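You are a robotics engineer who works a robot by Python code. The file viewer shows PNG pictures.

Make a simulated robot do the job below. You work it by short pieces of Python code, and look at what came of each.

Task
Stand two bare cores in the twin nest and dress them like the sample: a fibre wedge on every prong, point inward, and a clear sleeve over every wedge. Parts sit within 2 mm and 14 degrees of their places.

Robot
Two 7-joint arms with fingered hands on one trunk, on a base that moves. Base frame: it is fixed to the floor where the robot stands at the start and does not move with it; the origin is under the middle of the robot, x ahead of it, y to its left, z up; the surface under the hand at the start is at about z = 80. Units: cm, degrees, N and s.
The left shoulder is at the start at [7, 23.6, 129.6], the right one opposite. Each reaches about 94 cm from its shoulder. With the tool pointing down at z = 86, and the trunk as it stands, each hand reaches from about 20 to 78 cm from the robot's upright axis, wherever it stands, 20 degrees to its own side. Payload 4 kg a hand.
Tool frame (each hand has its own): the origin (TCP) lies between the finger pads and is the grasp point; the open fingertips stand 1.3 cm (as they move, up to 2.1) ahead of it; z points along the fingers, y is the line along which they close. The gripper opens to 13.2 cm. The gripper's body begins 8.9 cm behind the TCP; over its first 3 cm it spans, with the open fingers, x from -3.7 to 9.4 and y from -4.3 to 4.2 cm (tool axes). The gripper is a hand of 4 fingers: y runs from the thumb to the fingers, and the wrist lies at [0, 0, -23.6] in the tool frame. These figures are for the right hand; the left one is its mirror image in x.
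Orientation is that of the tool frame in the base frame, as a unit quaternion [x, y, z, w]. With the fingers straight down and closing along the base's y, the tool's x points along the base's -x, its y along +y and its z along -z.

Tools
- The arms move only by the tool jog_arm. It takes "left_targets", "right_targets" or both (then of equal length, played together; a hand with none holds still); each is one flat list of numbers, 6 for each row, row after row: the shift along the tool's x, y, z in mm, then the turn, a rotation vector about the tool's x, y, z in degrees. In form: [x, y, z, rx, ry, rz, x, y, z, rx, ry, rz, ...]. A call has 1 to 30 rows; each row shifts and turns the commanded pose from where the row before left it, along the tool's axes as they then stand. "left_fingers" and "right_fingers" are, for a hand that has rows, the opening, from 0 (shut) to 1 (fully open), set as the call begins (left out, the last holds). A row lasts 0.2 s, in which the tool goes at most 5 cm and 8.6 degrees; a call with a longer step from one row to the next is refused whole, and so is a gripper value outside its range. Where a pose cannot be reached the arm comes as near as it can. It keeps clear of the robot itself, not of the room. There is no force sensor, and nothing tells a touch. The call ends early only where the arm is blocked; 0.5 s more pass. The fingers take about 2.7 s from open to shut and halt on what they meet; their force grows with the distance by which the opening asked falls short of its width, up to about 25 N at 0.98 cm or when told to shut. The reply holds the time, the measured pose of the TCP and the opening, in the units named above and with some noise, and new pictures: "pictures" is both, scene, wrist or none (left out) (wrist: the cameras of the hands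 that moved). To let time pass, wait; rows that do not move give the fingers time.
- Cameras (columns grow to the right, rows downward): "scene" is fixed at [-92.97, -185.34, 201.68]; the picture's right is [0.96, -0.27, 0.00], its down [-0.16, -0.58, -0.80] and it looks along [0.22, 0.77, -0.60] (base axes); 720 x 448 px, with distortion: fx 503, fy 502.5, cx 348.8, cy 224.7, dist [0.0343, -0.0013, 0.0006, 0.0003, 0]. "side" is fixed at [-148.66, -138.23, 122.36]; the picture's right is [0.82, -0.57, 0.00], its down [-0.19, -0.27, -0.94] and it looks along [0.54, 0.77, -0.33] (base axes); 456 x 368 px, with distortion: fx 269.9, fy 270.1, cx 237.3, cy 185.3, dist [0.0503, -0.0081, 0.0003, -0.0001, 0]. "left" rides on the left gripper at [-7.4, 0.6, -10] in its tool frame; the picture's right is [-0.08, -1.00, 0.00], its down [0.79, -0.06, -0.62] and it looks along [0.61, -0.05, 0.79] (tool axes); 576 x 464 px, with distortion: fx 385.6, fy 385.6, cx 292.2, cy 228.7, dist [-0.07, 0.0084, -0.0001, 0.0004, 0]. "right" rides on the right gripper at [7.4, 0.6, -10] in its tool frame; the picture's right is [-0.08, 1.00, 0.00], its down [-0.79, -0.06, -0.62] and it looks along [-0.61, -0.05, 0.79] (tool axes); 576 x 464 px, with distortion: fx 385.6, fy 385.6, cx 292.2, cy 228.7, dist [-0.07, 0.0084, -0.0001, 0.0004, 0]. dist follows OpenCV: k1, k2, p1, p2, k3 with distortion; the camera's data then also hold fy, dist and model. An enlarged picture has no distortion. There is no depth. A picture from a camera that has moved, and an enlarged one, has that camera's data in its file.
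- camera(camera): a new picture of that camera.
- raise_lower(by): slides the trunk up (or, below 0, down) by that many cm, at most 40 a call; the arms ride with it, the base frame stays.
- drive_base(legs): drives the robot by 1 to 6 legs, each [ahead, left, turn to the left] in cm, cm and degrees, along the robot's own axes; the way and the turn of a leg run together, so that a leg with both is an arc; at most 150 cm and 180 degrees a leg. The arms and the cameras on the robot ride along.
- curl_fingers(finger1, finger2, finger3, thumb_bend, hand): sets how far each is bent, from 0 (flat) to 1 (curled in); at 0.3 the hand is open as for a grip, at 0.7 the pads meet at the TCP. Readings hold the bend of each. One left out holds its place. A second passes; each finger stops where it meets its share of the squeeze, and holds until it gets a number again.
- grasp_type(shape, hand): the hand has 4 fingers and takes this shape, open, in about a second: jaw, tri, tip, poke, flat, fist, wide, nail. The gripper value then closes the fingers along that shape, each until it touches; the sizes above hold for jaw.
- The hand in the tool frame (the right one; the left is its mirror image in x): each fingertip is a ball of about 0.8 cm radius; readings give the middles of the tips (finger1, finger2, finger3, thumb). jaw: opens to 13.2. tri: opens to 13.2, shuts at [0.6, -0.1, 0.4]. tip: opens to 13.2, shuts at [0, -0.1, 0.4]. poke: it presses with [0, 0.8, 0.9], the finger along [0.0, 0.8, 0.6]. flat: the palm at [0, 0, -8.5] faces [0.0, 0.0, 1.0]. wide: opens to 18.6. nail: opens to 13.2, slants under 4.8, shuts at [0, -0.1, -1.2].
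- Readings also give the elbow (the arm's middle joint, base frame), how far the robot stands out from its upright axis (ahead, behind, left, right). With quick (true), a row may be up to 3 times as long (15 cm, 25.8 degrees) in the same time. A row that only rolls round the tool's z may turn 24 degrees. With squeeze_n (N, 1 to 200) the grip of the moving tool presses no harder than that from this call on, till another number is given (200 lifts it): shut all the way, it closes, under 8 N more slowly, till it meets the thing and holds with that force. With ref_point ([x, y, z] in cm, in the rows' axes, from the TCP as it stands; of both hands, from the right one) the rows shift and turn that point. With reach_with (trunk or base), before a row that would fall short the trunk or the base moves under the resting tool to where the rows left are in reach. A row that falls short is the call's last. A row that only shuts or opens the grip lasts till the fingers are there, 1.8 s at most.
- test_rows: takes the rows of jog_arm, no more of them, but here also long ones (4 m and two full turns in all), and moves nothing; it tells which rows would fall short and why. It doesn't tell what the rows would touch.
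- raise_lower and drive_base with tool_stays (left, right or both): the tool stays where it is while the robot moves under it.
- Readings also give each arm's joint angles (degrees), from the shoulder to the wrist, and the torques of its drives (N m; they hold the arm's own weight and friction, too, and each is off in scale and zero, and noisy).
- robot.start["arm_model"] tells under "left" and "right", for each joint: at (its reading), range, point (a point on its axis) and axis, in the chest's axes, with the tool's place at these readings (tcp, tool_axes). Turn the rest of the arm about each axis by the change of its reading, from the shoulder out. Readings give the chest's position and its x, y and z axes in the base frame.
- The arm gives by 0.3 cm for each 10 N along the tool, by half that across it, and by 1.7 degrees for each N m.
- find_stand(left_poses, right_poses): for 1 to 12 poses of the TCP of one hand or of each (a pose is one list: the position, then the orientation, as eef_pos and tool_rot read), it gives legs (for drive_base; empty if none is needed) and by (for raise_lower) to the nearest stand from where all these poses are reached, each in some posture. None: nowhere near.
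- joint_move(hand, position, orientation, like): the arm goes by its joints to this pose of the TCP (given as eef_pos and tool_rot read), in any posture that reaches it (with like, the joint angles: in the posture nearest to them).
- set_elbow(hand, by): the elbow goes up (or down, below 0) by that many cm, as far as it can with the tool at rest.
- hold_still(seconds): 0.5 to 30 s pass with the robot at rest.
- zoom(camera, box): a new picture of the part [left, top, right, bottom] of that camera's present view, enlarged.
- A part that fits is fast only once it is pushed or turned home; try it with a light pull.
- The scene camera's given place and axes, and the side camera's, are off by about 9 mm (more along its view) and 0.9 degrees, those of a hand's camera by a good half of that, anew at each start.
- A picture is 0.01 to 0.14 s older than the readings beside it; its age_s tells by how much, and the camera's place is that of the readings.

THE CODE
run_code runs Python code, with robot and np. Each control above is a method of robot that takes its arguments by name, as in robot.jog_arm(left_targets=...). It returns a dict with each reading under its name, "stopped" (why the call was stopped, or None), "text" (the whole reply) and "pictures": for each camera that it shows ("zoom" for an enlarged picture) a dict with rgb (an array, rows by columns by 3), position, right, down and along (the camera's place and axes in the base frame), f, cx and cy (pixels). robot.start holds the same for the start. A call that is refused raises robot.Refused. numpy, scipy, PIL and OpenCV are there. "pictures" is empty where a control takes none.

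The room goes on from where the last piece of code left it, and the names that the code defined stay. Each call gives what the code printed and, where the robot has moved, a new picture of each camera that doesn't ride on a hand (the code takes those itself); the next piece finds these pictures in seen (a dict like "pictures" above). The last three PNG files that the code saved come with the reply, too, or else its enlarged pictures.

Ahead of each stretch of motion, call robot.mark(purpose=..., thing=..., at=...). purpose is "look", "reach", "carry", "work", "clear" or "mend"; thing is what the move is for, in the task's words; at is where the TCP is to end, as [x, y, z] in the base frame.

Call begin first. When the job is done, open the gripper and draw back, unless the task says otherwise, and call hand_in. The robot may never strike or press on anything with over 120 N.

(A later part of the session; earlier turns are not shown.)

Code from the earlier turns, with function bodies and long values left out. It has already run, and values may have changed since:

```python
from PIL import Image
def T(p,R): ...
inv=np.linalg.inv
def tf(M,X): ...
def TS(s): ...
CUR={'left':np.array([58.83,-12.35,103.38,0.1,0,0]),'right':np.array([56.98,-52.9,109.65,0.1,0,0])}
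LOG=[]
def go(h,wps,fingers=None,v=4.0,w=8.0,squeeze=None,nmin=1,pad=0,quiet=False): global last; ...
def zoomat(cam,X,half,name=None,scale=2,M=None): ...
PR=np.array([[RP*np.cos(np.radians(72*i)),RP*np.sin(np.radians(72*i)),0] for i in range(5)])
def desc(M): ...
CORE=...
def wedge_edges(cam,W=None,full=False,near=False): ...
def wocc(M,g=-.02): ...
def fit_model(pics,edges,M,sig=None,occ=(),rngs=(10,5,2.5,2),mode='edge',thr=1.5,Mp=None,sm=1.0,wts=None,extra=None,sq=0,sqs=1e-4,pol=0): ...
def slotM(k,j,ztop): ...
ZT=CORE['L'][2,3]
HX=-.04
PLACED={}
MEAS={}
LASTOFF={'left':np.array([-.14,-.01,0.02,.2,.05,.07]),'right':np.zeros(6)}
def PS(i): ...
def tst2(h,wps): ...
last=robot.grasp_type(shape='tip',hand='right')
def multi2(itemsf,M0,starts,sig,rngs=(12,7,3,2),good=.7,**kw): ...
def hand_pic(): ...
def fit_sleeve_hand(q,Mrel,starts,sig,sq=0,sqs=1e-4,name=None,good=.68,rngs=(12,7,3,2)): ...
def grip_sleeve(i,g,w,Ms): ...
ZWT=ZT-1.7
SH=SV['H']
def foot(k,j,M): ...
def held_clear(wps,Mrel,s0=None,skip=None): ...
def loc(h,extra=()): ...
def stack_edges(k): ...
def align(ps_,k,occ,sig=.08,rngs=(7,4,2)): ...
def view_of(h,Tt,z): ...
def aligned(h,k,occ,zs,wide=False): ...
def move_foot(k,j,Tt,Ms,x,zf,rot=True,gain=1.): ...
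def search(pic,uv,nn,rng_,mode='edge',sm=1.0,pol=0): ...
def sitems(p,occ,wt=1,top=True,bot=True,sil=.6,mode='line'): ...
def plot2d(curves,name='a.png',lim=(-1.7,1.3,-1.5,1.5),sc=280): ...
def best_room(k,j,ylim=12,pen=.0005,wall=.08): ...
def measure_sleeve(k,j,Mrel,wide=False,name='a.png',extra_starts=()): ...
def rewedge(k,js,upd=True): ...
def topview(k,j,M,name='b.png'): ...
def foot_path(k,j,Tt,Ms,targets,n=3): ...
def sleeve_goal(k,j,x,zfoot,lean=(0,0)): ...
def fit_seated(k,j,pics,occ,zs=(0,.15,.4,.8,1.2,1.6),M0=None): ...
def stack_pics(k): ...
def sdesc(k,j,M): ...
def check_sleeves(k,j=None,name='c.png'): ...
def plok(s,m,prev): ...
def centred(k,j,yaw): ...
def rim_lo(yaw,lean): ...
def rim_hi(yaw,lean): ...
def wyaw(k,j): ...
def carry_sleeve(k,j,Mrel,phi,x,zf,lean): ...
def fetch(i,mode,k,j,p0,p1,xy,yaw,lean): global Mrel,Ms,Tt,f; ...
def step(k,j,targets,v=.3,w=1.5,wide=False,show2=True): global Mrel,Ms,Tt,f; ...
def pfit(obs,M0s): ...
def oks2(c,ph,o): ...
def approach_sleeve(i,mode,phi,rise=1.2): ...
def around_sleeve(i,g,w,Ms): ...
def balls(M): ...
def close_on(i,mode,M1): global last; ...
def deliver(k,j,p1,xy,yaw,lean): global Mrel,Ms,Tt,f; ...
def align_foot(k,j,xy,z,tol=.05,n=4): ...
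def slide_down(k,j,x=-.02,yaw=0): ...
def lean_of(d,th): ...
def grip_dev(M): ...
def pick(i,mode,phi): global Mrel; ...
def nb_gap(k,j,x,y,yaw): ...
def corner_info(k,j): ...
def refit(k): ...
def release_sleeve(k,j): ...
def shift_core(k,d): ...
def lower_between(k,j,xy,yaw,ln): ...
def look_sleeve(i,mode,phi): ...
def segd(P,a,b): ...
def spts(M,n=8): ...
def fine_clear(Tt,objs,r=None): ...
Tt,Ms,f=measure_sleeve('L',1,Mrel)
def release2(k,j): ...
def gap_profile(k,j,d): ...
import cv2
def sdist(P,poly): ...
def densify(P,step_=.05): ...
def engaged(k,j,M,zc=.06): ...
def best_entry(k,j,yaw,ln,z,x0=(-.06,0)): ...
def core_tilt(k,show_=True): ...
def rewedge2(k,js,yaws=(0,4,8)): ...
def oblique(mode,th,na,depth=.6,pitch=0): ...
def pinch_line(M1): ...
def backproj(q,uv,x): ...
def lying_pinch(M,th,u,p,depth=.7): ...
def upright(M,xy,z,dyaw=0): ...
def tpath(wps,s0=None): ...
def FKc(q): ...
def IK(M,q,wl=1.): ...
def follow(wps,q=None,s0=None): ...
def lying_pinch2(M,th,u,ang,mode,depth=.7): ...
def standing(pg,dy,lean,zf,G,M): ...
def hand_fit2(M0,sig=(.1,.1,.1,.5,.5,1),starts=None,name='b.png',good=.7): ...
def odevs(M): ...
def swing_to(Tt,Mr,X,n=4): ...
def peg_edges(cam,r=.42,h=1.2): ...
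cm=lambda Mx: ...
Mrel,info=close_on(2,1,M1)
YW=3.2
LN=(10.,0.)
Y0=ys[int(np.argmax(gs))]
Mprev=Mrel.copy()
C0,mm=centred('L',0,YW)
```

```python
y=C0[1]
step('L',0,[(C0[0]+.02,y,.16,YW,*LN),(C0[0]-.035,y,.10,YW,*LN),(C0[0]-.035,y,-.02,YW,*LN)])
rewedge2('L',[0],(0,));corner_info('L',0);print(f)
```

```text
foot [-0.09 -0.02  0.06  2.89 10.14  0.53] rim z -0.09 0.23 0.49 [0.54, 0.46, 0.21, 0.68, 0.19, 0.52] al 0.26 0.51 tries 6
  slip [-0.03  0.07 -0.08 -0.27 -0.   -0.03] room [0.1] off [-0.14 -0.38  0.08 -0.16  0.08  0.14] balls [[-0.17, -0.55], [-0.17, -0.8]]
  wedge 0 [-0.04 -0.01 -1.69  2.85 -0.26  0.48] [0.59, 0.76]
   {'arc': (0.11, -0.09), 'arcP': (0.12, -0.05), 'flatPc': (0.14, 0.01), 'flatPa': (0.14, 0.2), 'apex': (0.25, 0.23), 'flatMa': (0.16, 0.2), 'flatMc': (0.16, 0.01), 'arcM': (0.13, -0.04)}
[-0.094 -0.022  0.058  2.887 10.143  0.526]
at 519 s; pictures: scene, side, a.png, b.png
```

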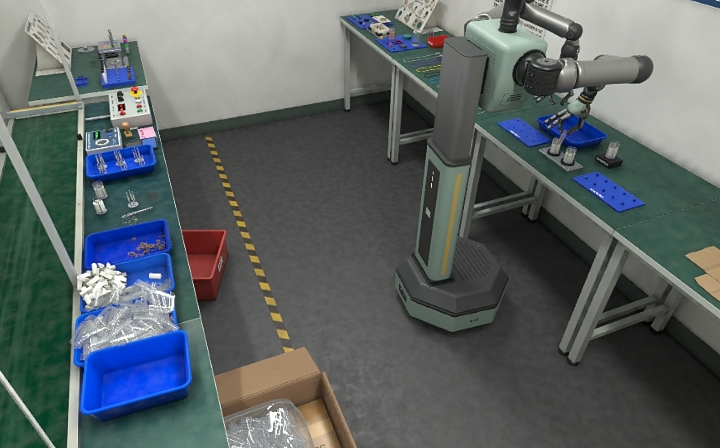

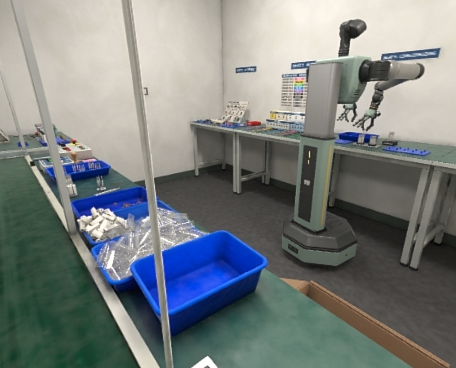

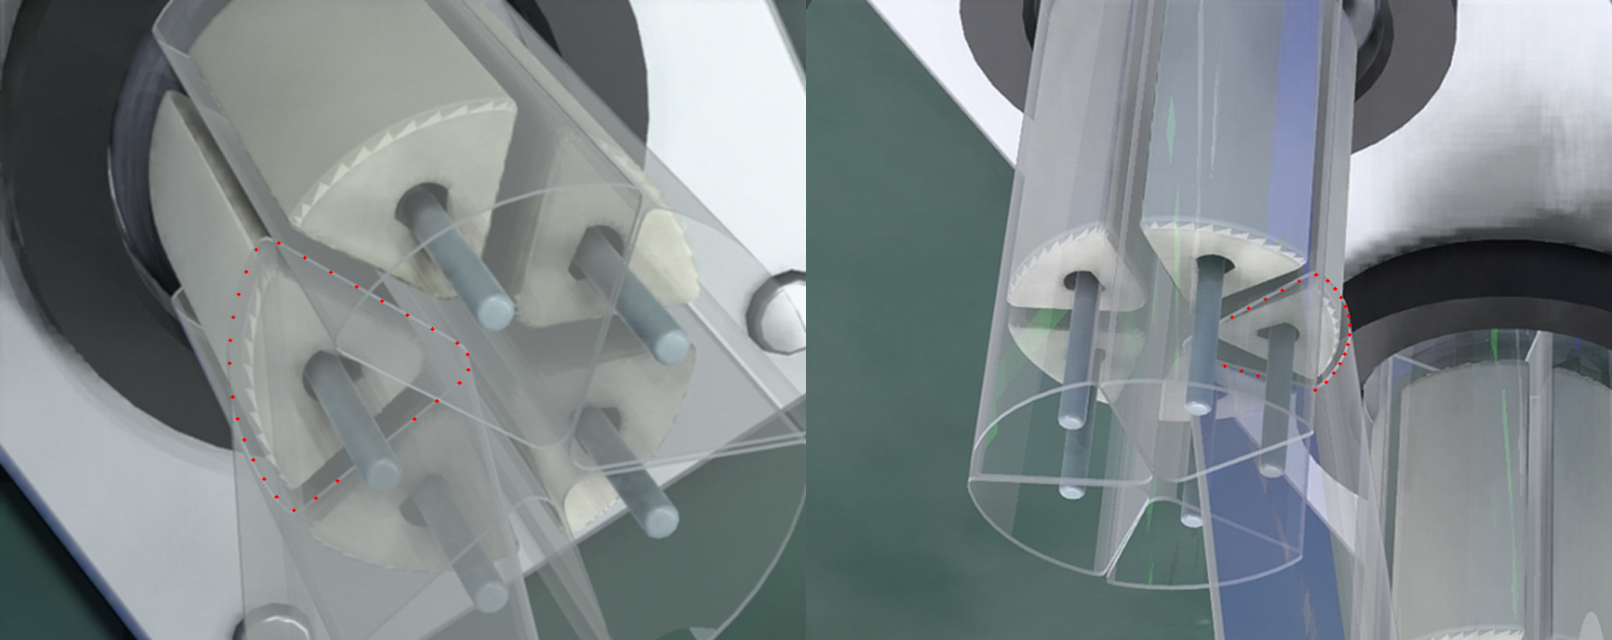

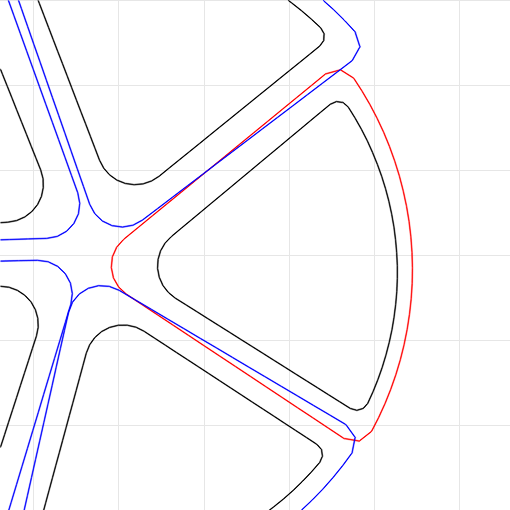

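```python
step('L',0,[(-.08,y,-.26,3,9,0)])
rewedge2('L',[0],(0,));corner_info('L',0);print(f)
```

```text
foot [ 0.    0.04 -0.22  4.47  7.93  0.04] rim z -0.33 -0.08 0.67 [0.85, 0.55, 0.63, 0.73, 0.55, 0.5] al 0.22 0.42 tries 2
  slip [-0.01 -0.11  0.29 -0.47 -0.59  1.15] room [0.032] off [-0.14 -0.38  0.08 -0.16  0.08  0.14] balls [[-0.03, -0.83], [-0.04, -0.99]]
  wedge 0 [ 0.    0.09 -1.64  5.17  0.68  2.01] [0.24, 0.16]
   {'arc': (0.22, -0.33), 'arcP': (0.22, -0.29), 'flatPc': (0.15, -0.24), 'flatPa': (0.1, -0.1), 'apex': (0.16, -0.08), 'flatMa': (0.07, -0.11), 'flatMc': (0.04, -0.27), 'arcM': (0.21, -0.31)}
[ 0.005  0.036 -0.217  4.474  7.934  0.035]
at 521 s; pictures: scene, side, a.png, b.png
```

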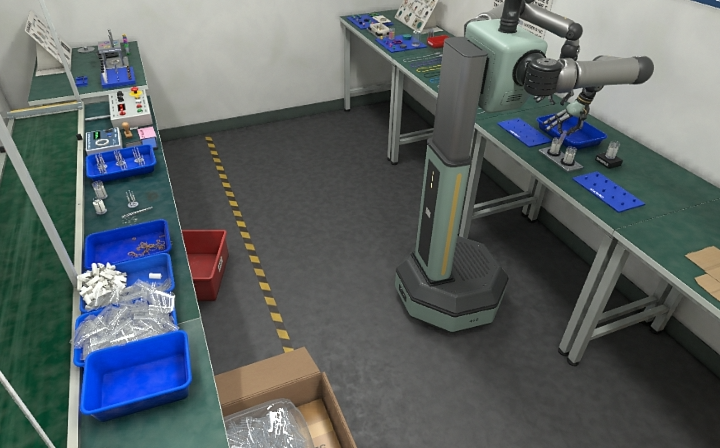

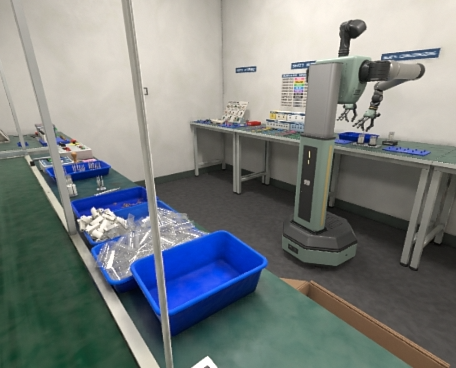

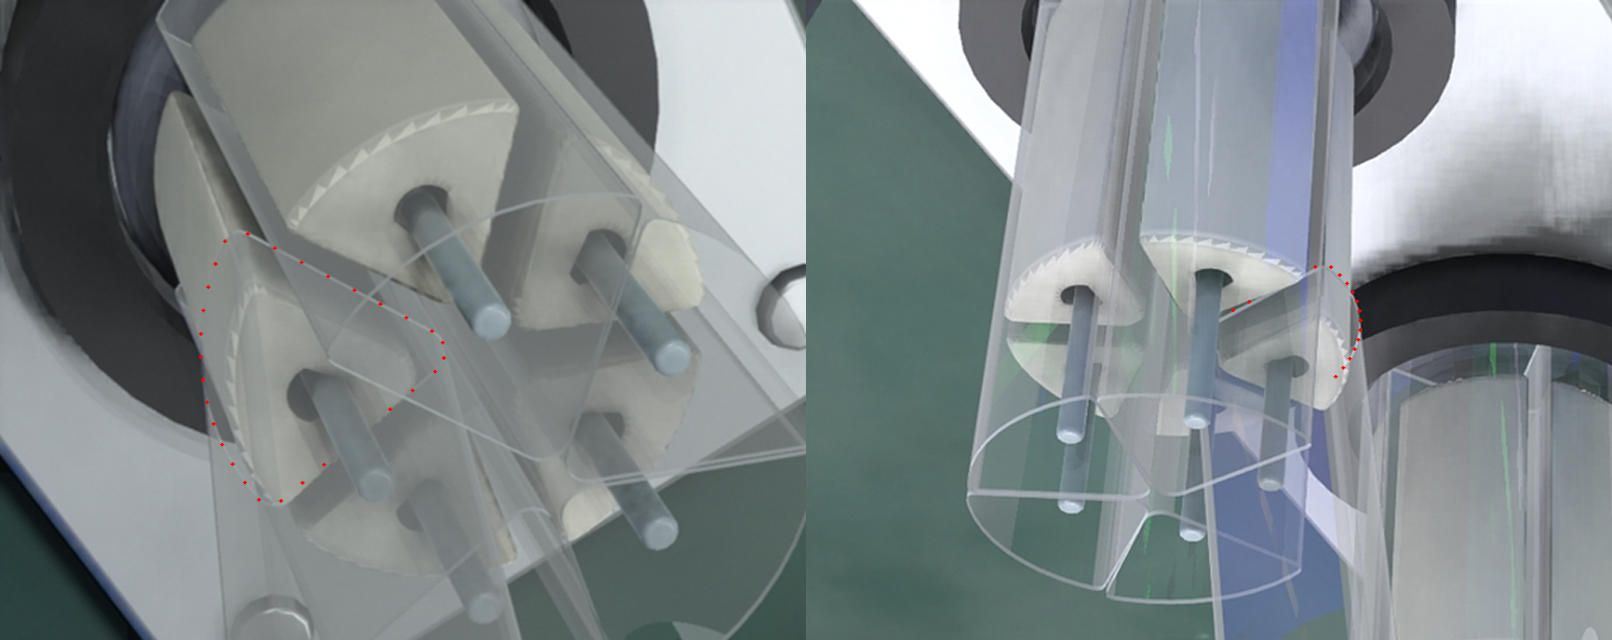

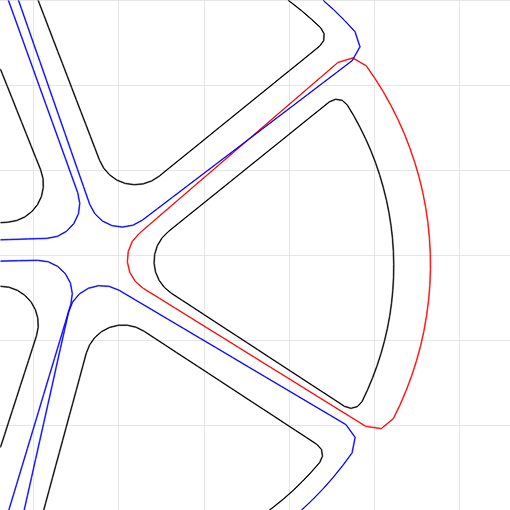

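```python
for h,c,r in LOG[-5:]: print(h,c.round(2),(r-c).round(2))
print(last['right_grip_width'], last.get('chest'), [k for k in last.keys()])
Xw=tf(slotM('L',0,ZWT),[0,0,0])
a=zoomat('right',Xw,48);b=zoomat('left',Xw,48)
Image.fromarray(np.hstack([cv2.resize(p['rgb'],None,fx=1.4,fy=1.4,interpolation=cv2.INTER_CUBIC)[:640] for p in(a,b)])).save('c.png')
pr,pl=MEAS['pics'];ro=MEAS['ro'];k,j='L',0
o2=ro+[wocc(W_) for q,W_ in PLACED.items() if q!=(k,j)]+[('cap',tf(CORE[k],c),tf(CORE[k],c+[0,0,-1.6]),.16) for c in PR];pv=T([HX,0,0],np.eye(3));S0=slotM(k,j,ZT);M0_=PLACED[(k,j)];res=[]
for dx in(0,.12):
  for dy in(-.1,0,.1):
    for dz in(-.1,0,.12,.25):
        M_,info=fit_model([pr,pl],wedge_edges,T(S0[:3,:3]@[dx,dy,dz],np.eye(3))@M0_,sig=[.08,.08,.08,1.5,1.5,4],occ=o2,rngs=(9,5,3,2),thr=1)
        res.append((info['inl'],desc(inv(S0)@M_@pv).round(2),info['per'],M_))
res.sort(key=lambda r:-r[0])
for r in res[:6]: print(r[:3])
```

```text
right [ 56.91 -18.67  94.67  70.69 -14.72  -0.71] [-0.11 -0.27 -0.08 -0.23 -0.18 -0.1 ]
right [ 56.83 -18.62  94.05  70.92 -14.69  -0.71] [ 0.04 -0.22  0.02 -0.05 -0.21  0.25]
right [ 56.43 -18.5   92.86  70.44 -14.57  -0.91] [-0.07 -0.18  0.    0.17  0.05 -0.08]
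right [ 56.45 -18.49  92.46  70.55 -14.85  -0.96] [-0.07 -0.14  0.01 -0.03 -0.15  0.07]
right [ 56.33 -18.49  92.16  70.65 -13.66  -1.44] [-0.05 -0.18  0.1  -0.16 -0.12 -0.14]
1.35 None ['stopped', 'text', 'clock', 'left_eef_pos', 'left_tool_rot', 'left_grip_width', 'left_shape', 'left_bend', 'left_fingertips', 'left_joint angles', 'left_joint torques', 'left_elbow', 'right_eef_pos', 'right_tool_rot', 'right_grip_width', 'right_shape', 'right_bend', 'right_fingertips', 'right_joint angles', 'right_joint torques', 'right_elbow', "right joints allow a turn about the tool's z of", 'trunk travel left (down, up)', 'robot x, y, heading', 'stands out', 'chest position', 'chest axes', 'pictures']
(0.45, array([ 0.06, -0.02, -1.45,  4.16,  1.33, -0.86]), [0.46, 0.44])
(0.42, array([ 0.04,  0.12, -1.66,  4.3 ,  1.51,  0.11]), [0.6, 0.2])
(0.42, array([ 0.06,  0.07, -1.57,  4.43,  1.61, -0.18]), [0.53, 0.29])
(0.41, array([ 0.07, -0.01, -1.44,  3.88,  1.43, -0.72]), [0.38, 0.45])
(0.37, array([ 0.03,  0.16, -1.72,  4.16,  1.4 ,  0.34]), [0.49, 0.23])
(0.34, array([ 0.06,  0.01, -1.46,  4.72,  0.77,  1.72]), [0.3, 0.4])
at 521 s; pictures: c.png
```

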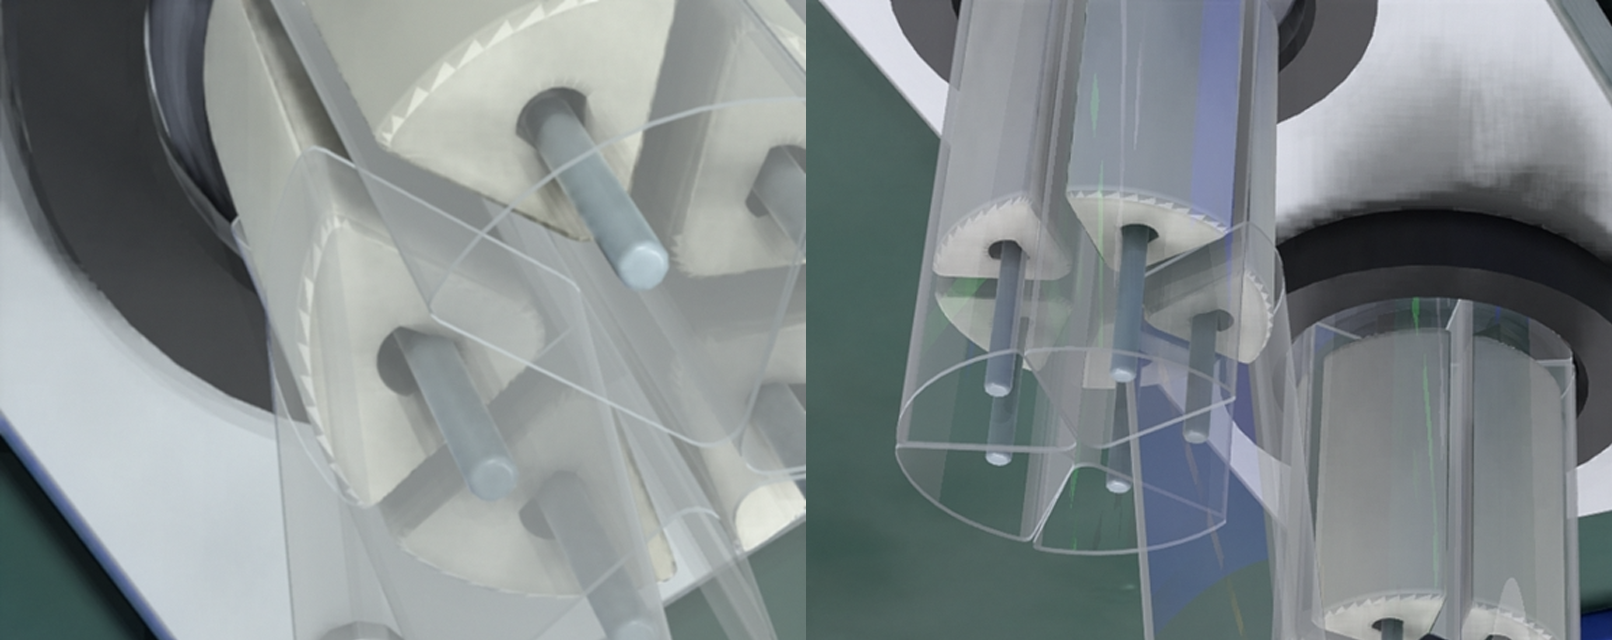

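```python
PLACED[('L',0)]=res[0][3]
Tt2,Ms2,f2=measure_sleeve('L',0,Mprev,True)
rewedge2('L',[0,1,4,2,3],(0,))
```

```text
  foot [ 0.    0.02 -0.21  4.61  7.91 -0.01] rim z -0.32 -0.07 0.66 [0.66, 0.64, 0.74, 0.76, 0.77, 0.31] al 0.29 0.5 tries 2
  slip [-0.04 -0.04  0.24 -0.83 -0.58  1.35] room [0.103] off [-0.14 -0.38  0.08 -0.16  0.08  0.14] balls [[-0.01, -0.85], [-0.04, -1.01]]
  wedge 0 [ 0.07 -0.01 -1.45  4.05  1.55 -0.69] [0.45, 0.55]
  wedge 1 [ 0.06 -0.   -1.68  1.93  0.5  -0.05] [0.43, 0.44]
  wedge 4 [ 0.07  0.02 -1.67  4.2   0.34  0.67] [0.51, 0.39]
  wedge 2 [ 0.06  0.01 -1.67  3.09  0.64 -0.09] [0.45, 0.46]
  wedge 3 [-0.01 -0.02 -1.71  2.82 -2.31 -1.87] [0.29, 0.57]
at 521 s; pictures: a.png
```

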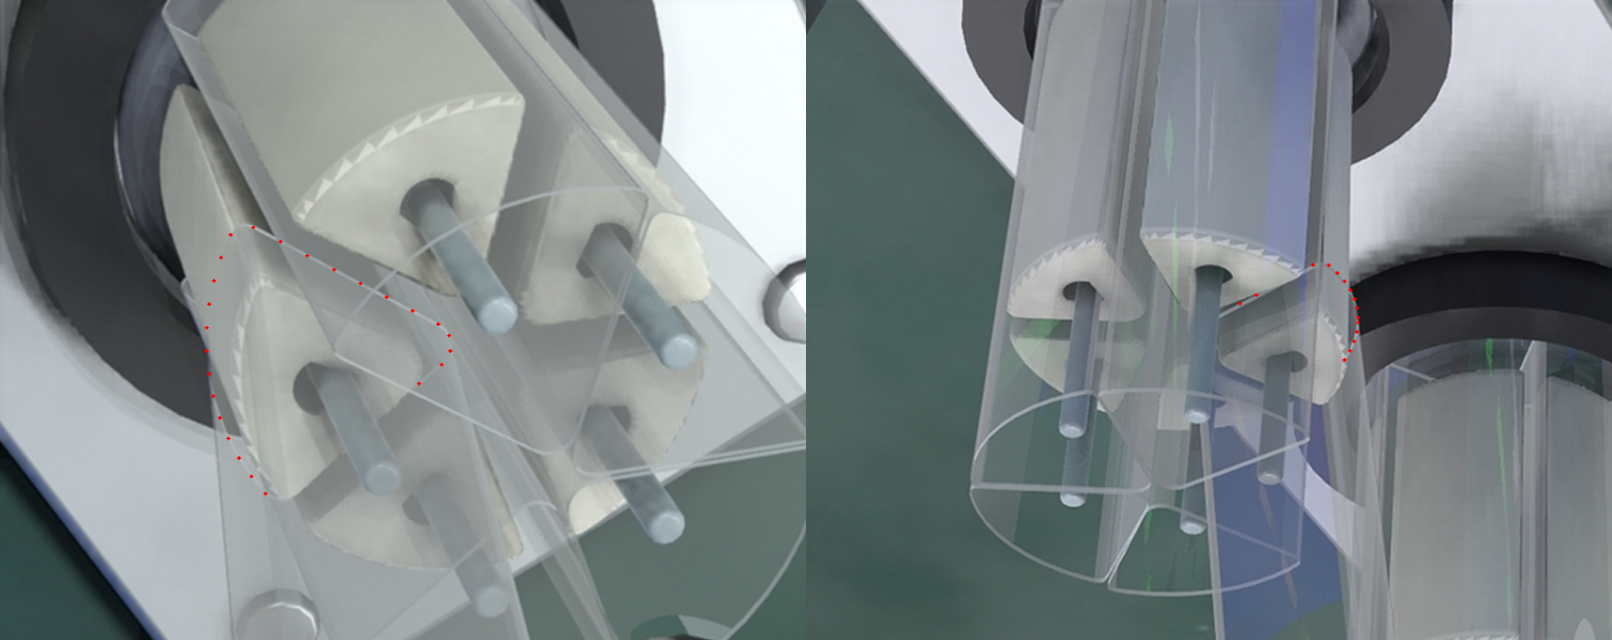

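```python
Tt,Ms,f=Tt2,Ms2,f2;Mrel=inv(Tt)@Ms
step('L',0,[(-.04,0,-.3,3.5,6,0),(-.05,0,-.5,3,4.5,0)],v=.25,w=2,wide=True)
rewedge2('L',[0],(0,))
pr,pl=MEAS['pics'];ro=MEAS['ro'];M0_=PLACED[('L',0)];res=[]
o2=ro+[wocc(W_) for q,W_ in PLACED.items() if q!=('L',0)]+[('cap',tf(CORE['L'],c),tf(CORE['L'],c+[0,0,-1.6]),.16) for c in PR]
for dx in(-.08,0):
    for dz in(-.4,-.25,-.12,0):
        M_,info=fit_model([pr,pl],wedge_edges,T(S0[:3,:3]@[dx,0,dz],np.eye(3))@M0_,sig=[.08,.08,.08,1.5,1.5,4],occ=o2,rngs=(9,5,3,2),thr=1)
        res.append((info['inl'],desc(inv(S0)@M_@pv).round(2),info['per'],M_))
res.sort(key=lambda r:-r[0])
for r in res[:3]: print(r[:3])
```

```text
foot [-0.1   0.01 -0.44  3.16  5.99 -0.62] rim z -0.53 -0.34 0.61 [0.92, 0.53, 0.42, 0.48, 0.38, 0.62] al 0.3 0.56 tries 1
  slip [ 0.01  0.05 -0.02  0.61  0.88 -0.15] room [-0.006] off [-0.14 -0.38  0.08 -0.16  0.08  0.14] balls [[-0.08, -0.85], [-0.09, -0.96]]
  wedge 0 [ 0.04 -0.05 -1.52  3.63  1.03 -0.49] [0.36, 0.18]
(0.54, array([-0.04, -0.02, -1.67,  2.73, -0.13, -0.89]), [0.57, 0.5])
(0.51, array([-0.05, -0.02, -1.67,  2.74, -0.15, -0.92]), [0.55, 0.47])
(0.36, array([-0.05,  0.01, -1.43,  2.87, -0.49,  1.  ]), [0.42, 0.29])
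at 523 s; pictures: scene, side, a.png, b.png
```

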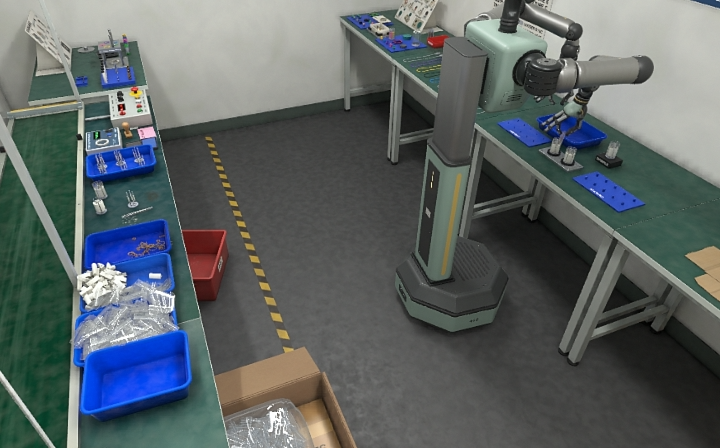

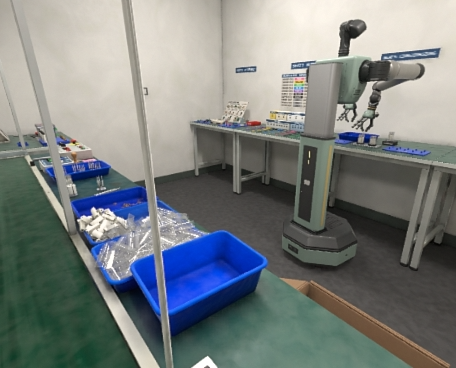

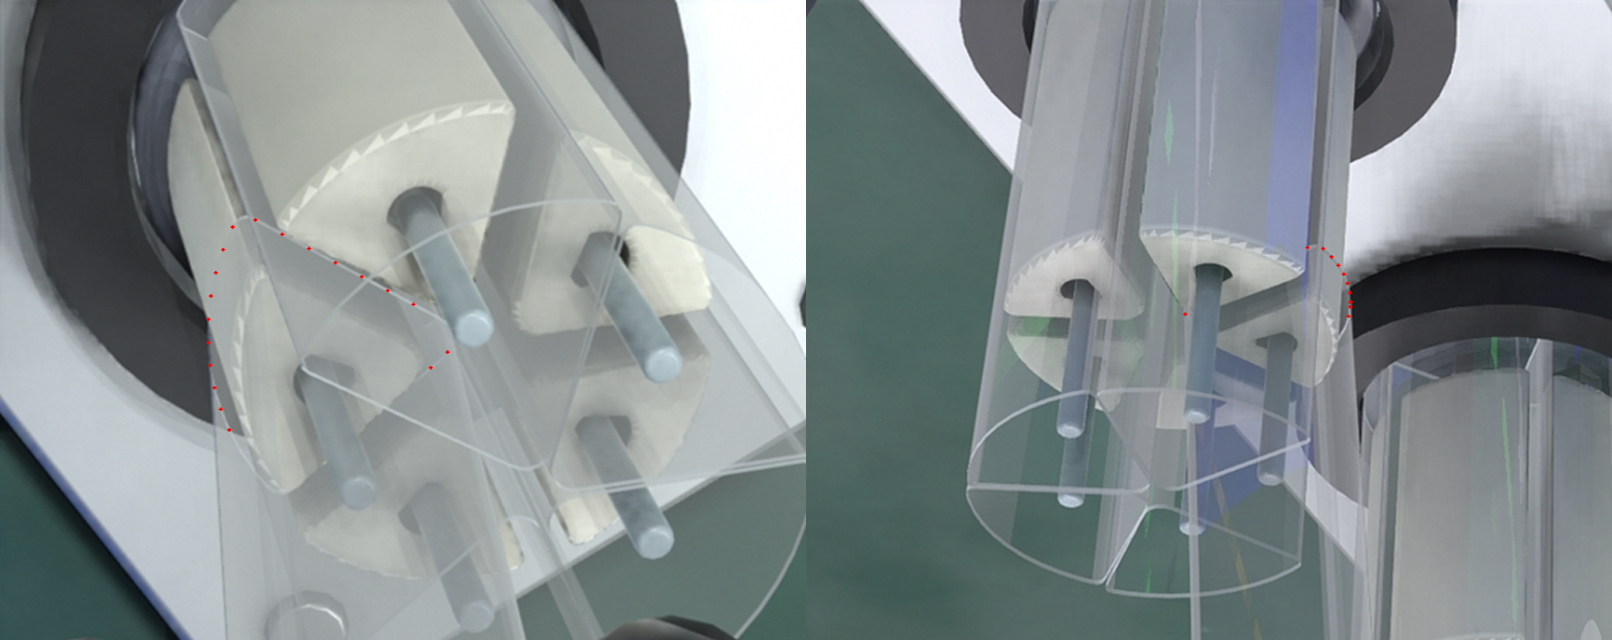

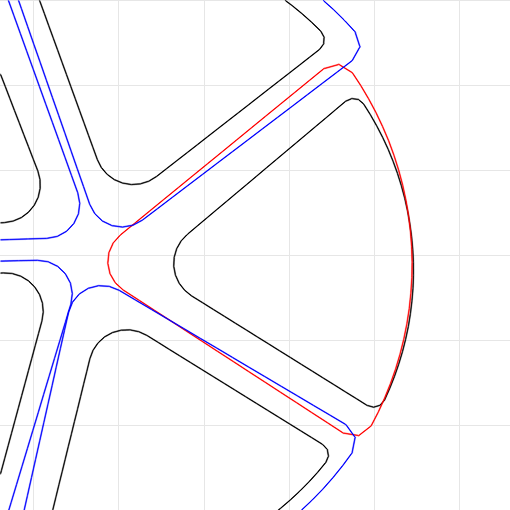

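```python
PLACED[('L',0)]=res[0][3]
dep=-balls(Mrel)[:,2].min();zr=2.05+1.2+dep-SH;print(balls(Mrel).round(2),dep,zr,SH)
step('L',0,[(-.05,0,-.85,2.3,2.2,0),(-.03,0,-1.3,1.8,0,0),(-.03,0,zr,1.5,0,0)],v=.35,w=2,wide=True,show2=False)
rewedge2('L',[0],(0,))
```

```text
[[-1.51 -0.05 -0.85]
 [ 1.53 -0.1  -0.96]] 0.9648372419737955 -2.3211627580262038 6.536
  foot [-0.02 -0.07 -2.45  1.65 -0.26  0.17] rim z -2.45 -2.44 0.6 [0.89, 0.58, 0.27, 0.5, 0.62, 0.35] al 0.28 0.56 tries 1
  slip [-0.    0.01 -0.06 -0.03 -0.22 -0.1 ] room [0.051] off [-0.14 -0.38  0.08 -0.16  0.08  0.14] balls [[-0.09, -0.78], [-0.1, -0.91]]
  wedge 0 [ 0.01 -0.06 -1.69  3.66 -0.07 -0.34] [0.51, 0.63]
at 526 s; pictures: scene, side, a.png
```

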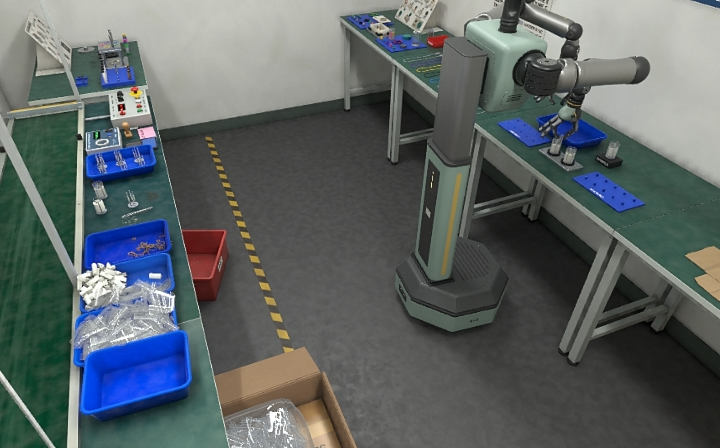

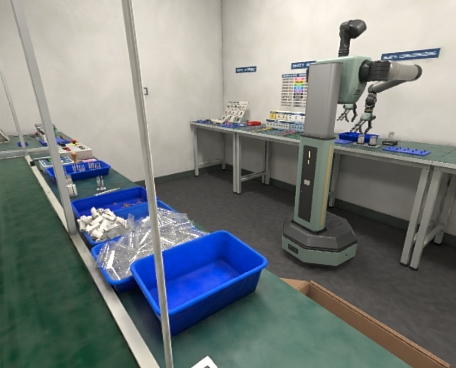

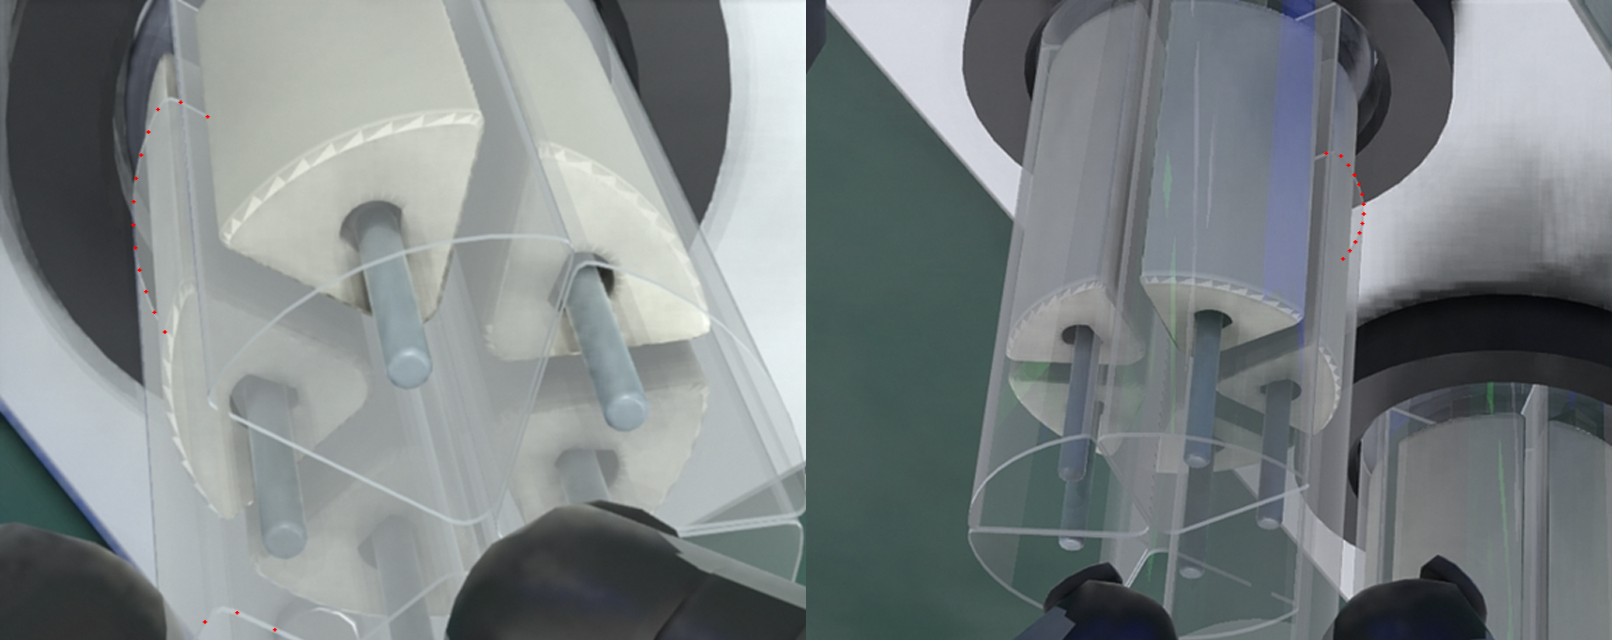

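```python
release2('L',0)
```

```text
right width 2.69 tips [-0.03, 2.25, 0.45] [-0.03, -2.35, 0.32] None t 527.7
R181 fit 0.34 98 tool-cmd [-0.12 -0.4  -0.03  0.5  -0.41 -0.02]
  core seen by right [-0.04  0.04 -0.05] 0.56
L182 fit 0.71 264 tool-cmd [-0.14  0.19 -0.02  0.08 -0.11 -0.03]
  core seen by left [-0.08 -0.02 -0.02] 0.74
  core [-0.    0.    0.    0.18] [0.46, 0.71]
('L', 0) [ 0.01 -0.01 -1.68  2.2   0.04 -0.42] [0.53, 0.7] 92
('L', 1) [ 0.07  0.   -1.68  1.74  0.54  0.03] [0.35, 0.69] 80
('L', 2) [ 0.07  0.01 -1.68  2.28  0.54  0.04] [0.42, 0.6] 77
('L', 3) [ 0.01  0.01 -1.7   2.49 -0.18  0.55] [0.57, 0.52] 83
('L', 4) [ 0.09  0.   -1.69  3.81  0.74  0.3 ] [0.6, 0.36] 73
SLEEVE ('L', 0) top [-0.03  0.03 -0.06] foot [-0.03  0.03] yaw 2.7 0.63 [0.69, 0.33, 0.35, 0.68, 0.68, 0.83]
   other ('L', 1) top [ 0.01  0.01 -0.06] foot [0.02 0.01] yaw 2.7 0.56
   other ('L', 3) top [-0.05 -0.01 -0.06] foot [ 0.01 -0.02] yaw 3.2 0.51
   other ('L', 4) top [ 0.01 -0.02 -0.06] foot [ 0.02 -0.04] yaw 2.5 0.71
   other ('L', 2) top [ 0.02  0.   -0.06] foot [ 0.01 -0.02] yaw 2.7 0.6
at 528 s; pictures: scene, side, c.png
```

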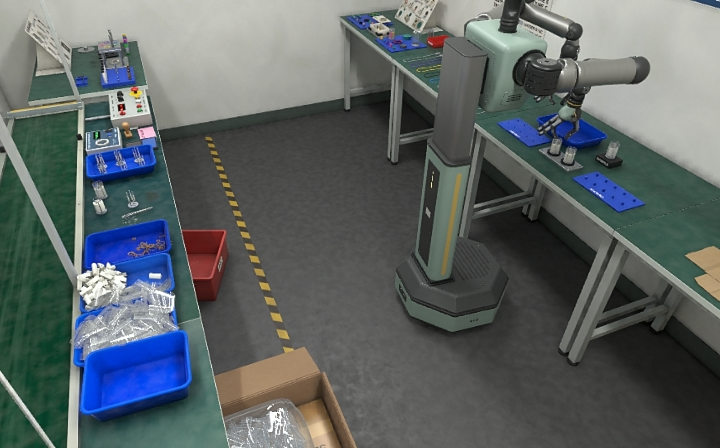

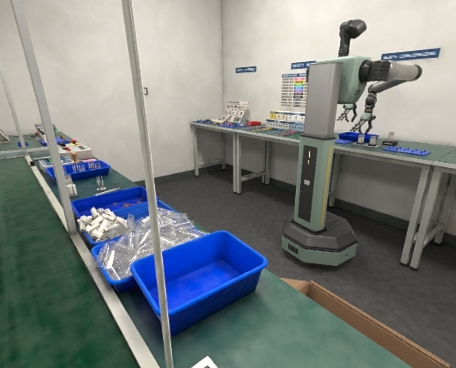

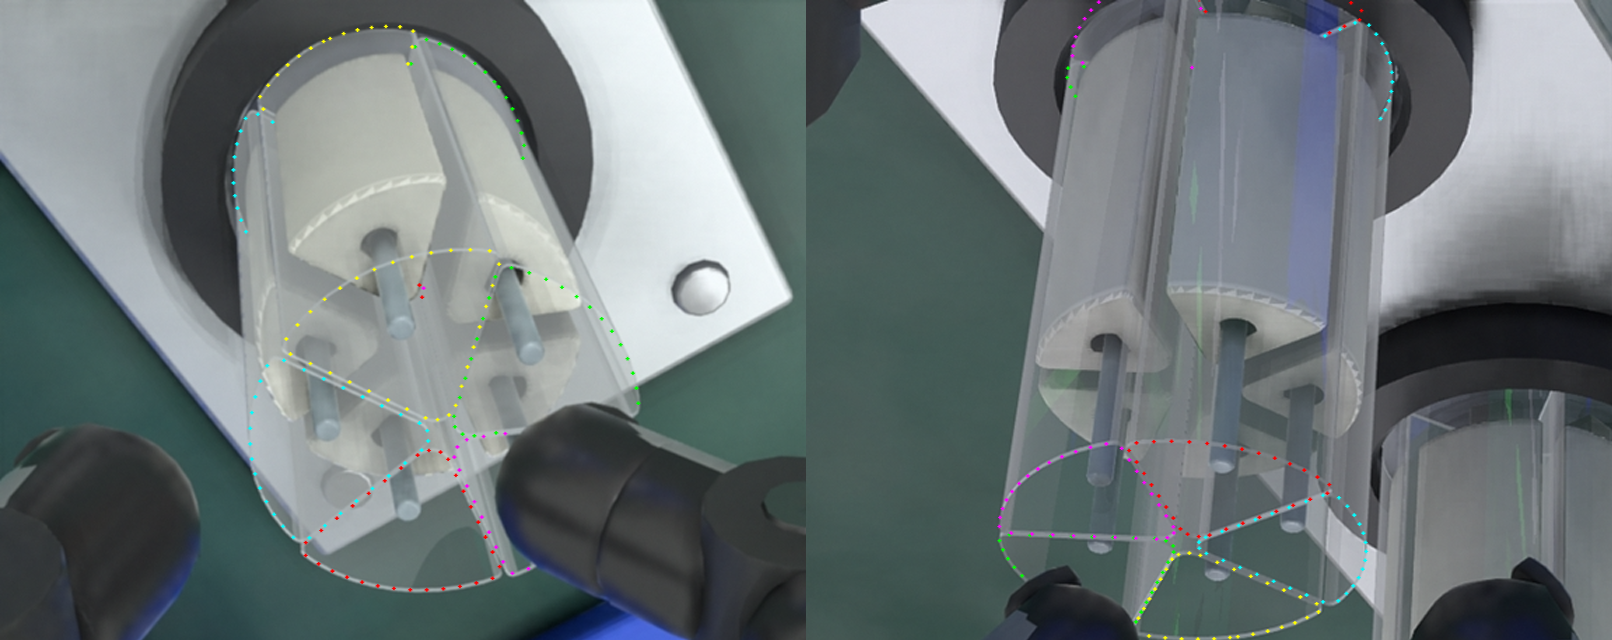

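```python
print(CUR, LASTOFF)
for h in CUR: print(h, TS(CUR[h]).round(2))
print(robot.start['left_eef_pos'],robot.start['right_eef_pos'])
print(last['text'])
```

```text
{'left': array([63.991, -0.148, 97.   , 68.   ,  0.   ,  8.   ]), 'right': array([ 55.461, -18.098,  90.07 ,  67.474,  -4.261,  -0.278])} {'left': array([-0.063,  0.151, -0.041,  0.016, -0.107, -0.026]), 'right': array([-0.08 , -0.442,  0.018,  0.48 , -0.423, -0.005])}
left [[-0.37 -0.93 -0.05 63.99]
 [-0.92  0.37 -0.13 -0.15]
 [ 0.14  0.   -0.99 97.  ]
 [ 0.    0.    0.    1.  ]]
right [[ -0.38  -0.92  -0.07  55.46]
 [ -0.92   0.38   0.03 -18.1 ]
 [ -0.     0.07  -1.    90.07]
 [  0.     0.     0.     1.  ]]
[48.0, 7.17, 103.32] [45.95, -33.48, 109.74]
clock: 527.7
left_eef_pos: [63.99, 0.2, 96.8]
left_tool_rot: [-0.558, 0.827, -0.038, -0.059]
left_grip_width: 2.25
left_shape: tip
left_bend: [0.02, 0.64, 0.03, 0.63]
left_fingertips: [[-2.34, 10.06, -1.02], [0.01, 1.8, 0.52], [2.28, 9.95, -0.93], [-0.02, -2.06, 0.33]]
left_joint angles: [99.3, 39.9, -110.1, 98.2, -70.4, 11.4, -53.7]
left_joint torques: [19.25, -0.83, 5.86, -0.67, 0.14, -0.14, 0.21]
left_elbow: [46.39, 23.9, 135.55]
right_eef_pos: [55.38, -18.28, 90.01]
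right_tool_rot: [-0.557, 0.829, 0.034, -0.02]
right_grip_width: 2.69
right_shape: tip
right_bend: [0.02, 0.62, 0.04, 0.62]
right_fingertips: [[2.32, 10.05, -0.97], [-0.03, 2.25, 0.45], [-2.26, 9.94, -0.88], [-0.03, -2.35, 0.32]]
right_joint angles: [90.6, 9.4, -109.6, 97.2, -68.8, 2.2, 19.8]
right_joint torques: [21.03, -0.55, 8.27, 0.58, 0.2, 0.11, -0.04]
right_elbow: [53.02, -45.53, 131.15]
right joints allow a turn about the tool's z of: [150.0, -210.0]
trunk travel left (down, up): [-79.4, 14.6]
robot x, y, heading: [11.05, -19.4, -0.3]
stands out: [59.9, 28.8, 51.7, 32.7]
chest position: [11.58, -19.45, 131.73]
chest axes: [[1.0, 0.0019, -0.004], [-0.0019, 1.0, -0.0009], [0.004, 0.0009, 1.0]]
at 528 s; pictures: none, as the robot has not moved
```

```python
c=CUR['right'].copy()
wps=[c+[0,0,4.5,0,0,0],np.array([53.5,-22,99,67.5,-2,0]),np.array([48.5,-32,102,67.5,0,0])]
print(tst2('right',wps))
robot.mark(purpose='clear',thing='clear sleeve',at=[48.5,-32,102])
go('right',wps,fingers=1.0,v=[1.6,2.5,2.5],w=6)
a=robot.camera(camera='right')['pictures']['right'];b=robot.camera(camera='left')['pictures']['left']
Image.fromarray(np.hstack([a['rgb'],b['rgb']])).save('a.png')
mid=(CORE['L'][:3,3]+CORE['R'][:3,3])/2+[0,0,-3]
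za=zoomat('right',mid,120);zb=zoomat('left',mid,100)
Image.fromarray(np.hstack([cv2.resize(p['rgb'],None,fx=1.4,fy=1.4,interpolation=cv2.INTER_CUBIC)[:640] for p in(za,zb)])).save('b.png')
```

```text
every row is in reach
right cmd [ 48.5 -32.  102.   67.5   0.    0. ] read-cmd [-0.11 -0.19  0.04 -0.25 -0.35 -0.09] w 13.04 j [114.7, 32.3, -112.7, 134.4, -69.0, 8.7, 32.4] t 530.8
at 531 s; pictures: scene, side, a.png, b.png
```

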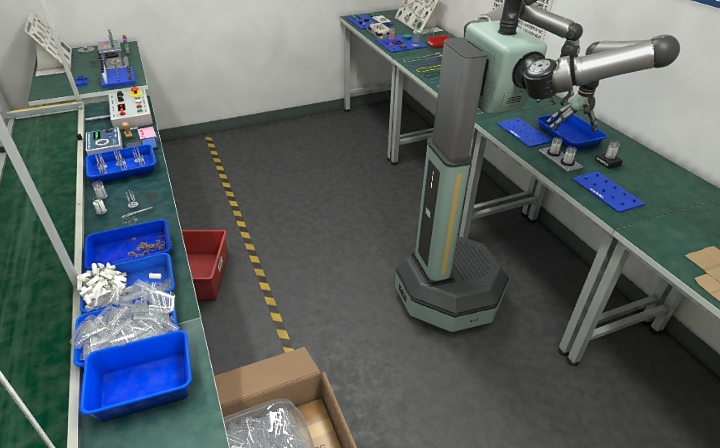

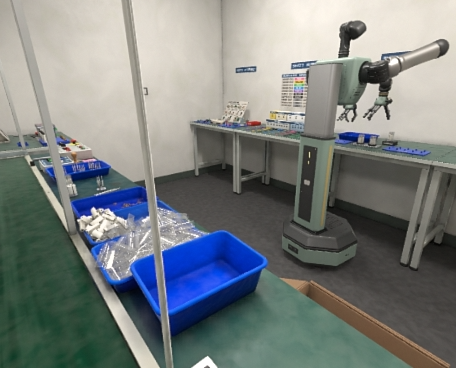

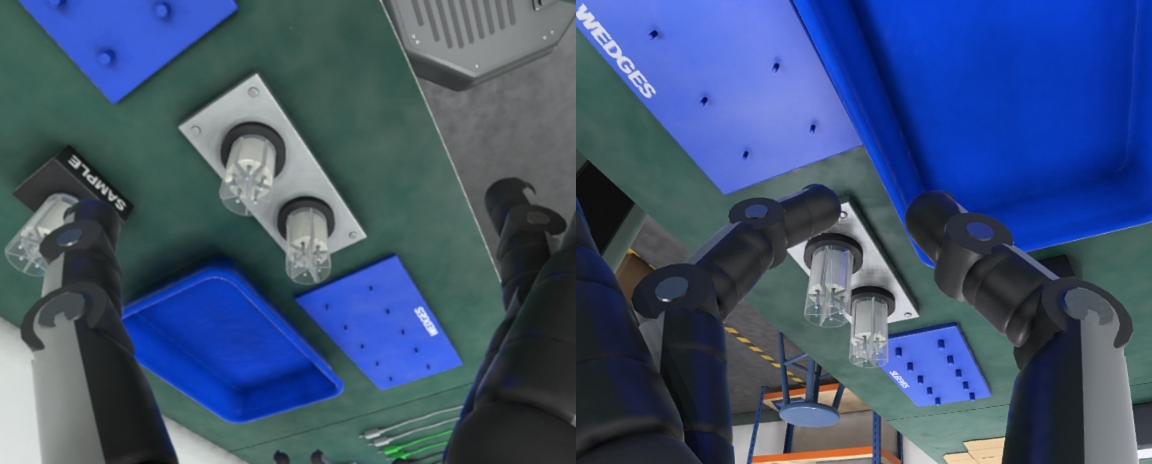

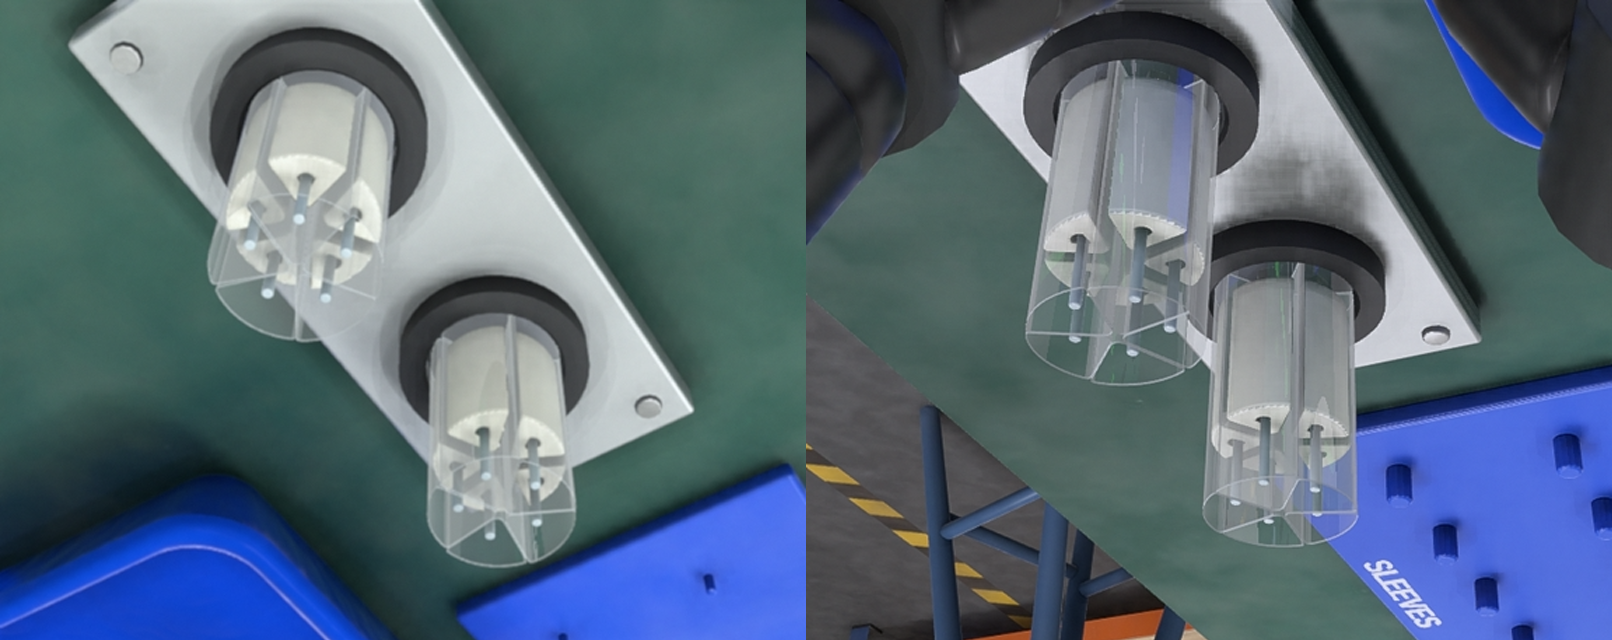

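```python
ims=[]
for k in 'RL':
    try: refit(k)
    except Exception as e: print('refit',e)
    check_sleeves(k,None,name='c%s.png'%k)
zs=zoomat('right',np.array([73.7,-30.5,86.]),56)
zR=zoomat('right',CORE['R'][:3,3]+[0,0,-2.5],70);zL=zoomat('right',CORE['L'][:3,3]+[0,0,-2.5],60)
Image.fromarray(np.hstack([p['rgb'][:460] for p in(zs,zR,zL)])).save('a.png')
```

```text
R183 fit 0.42 199 tool-cmd [-0.04 -0.3  -0.01 -0.14 -0.31 -0.24]
  core seen by right [-0.02 -0.09 -0.09] 0.48
L184 fit 0.69 259 tool-cmd [-0.1   0.13 -0.03  0.09 -0.16 -0.05]
  core seen by left [-0.04 -0.08  0.03] 0.65
  core [0.   0.   0.   0.11] [0.49, 0.56]
('R', 0) [ 0.02  0.03 -1.68  0.43  0.09  0.46] [0.66, 0.59] 104
('R', 1) [ 0.07  0.03 -1.68  2.65  0.52  0.61] [0.67, 0.57] 117
('R', 2) [ 0.04  0.   -1.68  1.41  0.13 -0.14] [0.57, 0.62] 94
('R', 3) [ 0.05 -0.01 -1.68 -1.35  0.43 -0.06] [0.59, 0.53] 68
('R', 4) [ 0.04 -0.   -1.69 -1.62  0.15 -0.52] [0.57, 0.64] 85
   other ('R', 0) top [-0.01  0.04 -0.05] foot [-0.04  0.02] yaw 2.0 0.52
   other ('R', 2) top [-0.01 -0.03 -0.06] foot [ 0.01 -0.04] yaw -1.3 0.61
   other ('R', 1) top [ 0.02 -0.02 -0.06] foot [ 0.02 -0.01] yaw 1.6 0.58
   other ('R', 4) top [-0.01  0.04 -0.07] foot [ 0.01 -0.  ] yaw -0.6 0.65
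   other ('R', 3) top [ 0.05 -0.03  0.11] foot [ 0.05 -0.03] yaw -2.2 0.45
R185 fit 0.4 189 tool-cmd [-0.07 -0.31 -0.02 -0.11 -0.24 -0.29]
  core seen by right [-0.06  0.03 -0.03] 0.55
L186 fit 0.72 266 tool-cmd [-0.1   0.12 -0.02  0.08 -0.16 -0.07]
  core seen by left [-0.09 -0.05 -0.04] 0.69
  core [0.   0.   0.   0.06] [0.5, 0.68]
('L', 0) [ 0.01  0.   -1.68  2.85 -0.   -0.54] [0.61, 0.75] 96
('L', 1) [ 0.07 -0.01 -1.68  1.85  0.47 -0.18] [0.47, 0.69] 73
('L', 2) [ 0.07  0.01 -1.68  2.58  0.37  0.22] [0.55, 0.58] 76
('L', 3) [ 0.   -0.   -1.69  2.15  0.24  0.29] [0.62, 0.49] 87
('L', 4) [ 0.08 -0.   -1.68  5.01  0.76 -0.2 ] [0.55, 0.58] 75
   other ('L', 1) top [ 0.    0.01 -0.06] foot [-0.01  0.03] yaw 2.8 0.68
   other ('L', 3) top [-0.04 -0.02 -0.06] foot [ 0.   -0.04] yaw 1.5 0.62
   other ('L', 4) top [ 0.01 -0.02 -0.06] foot [ 0.01 -0.03] yaw 2.3 0.68
   other ('L', 2) top [ 0.01 -0.   -0.06] foot [ 0.03 -0.01] yaw 2.5 0.6
   other ('L', 0) top [-0.03  0.03 -0.06] foot [-0.03  0.02] yaw 3.1 0.67
at 531 s; pictures: cR.png, cL.png, a.png
```

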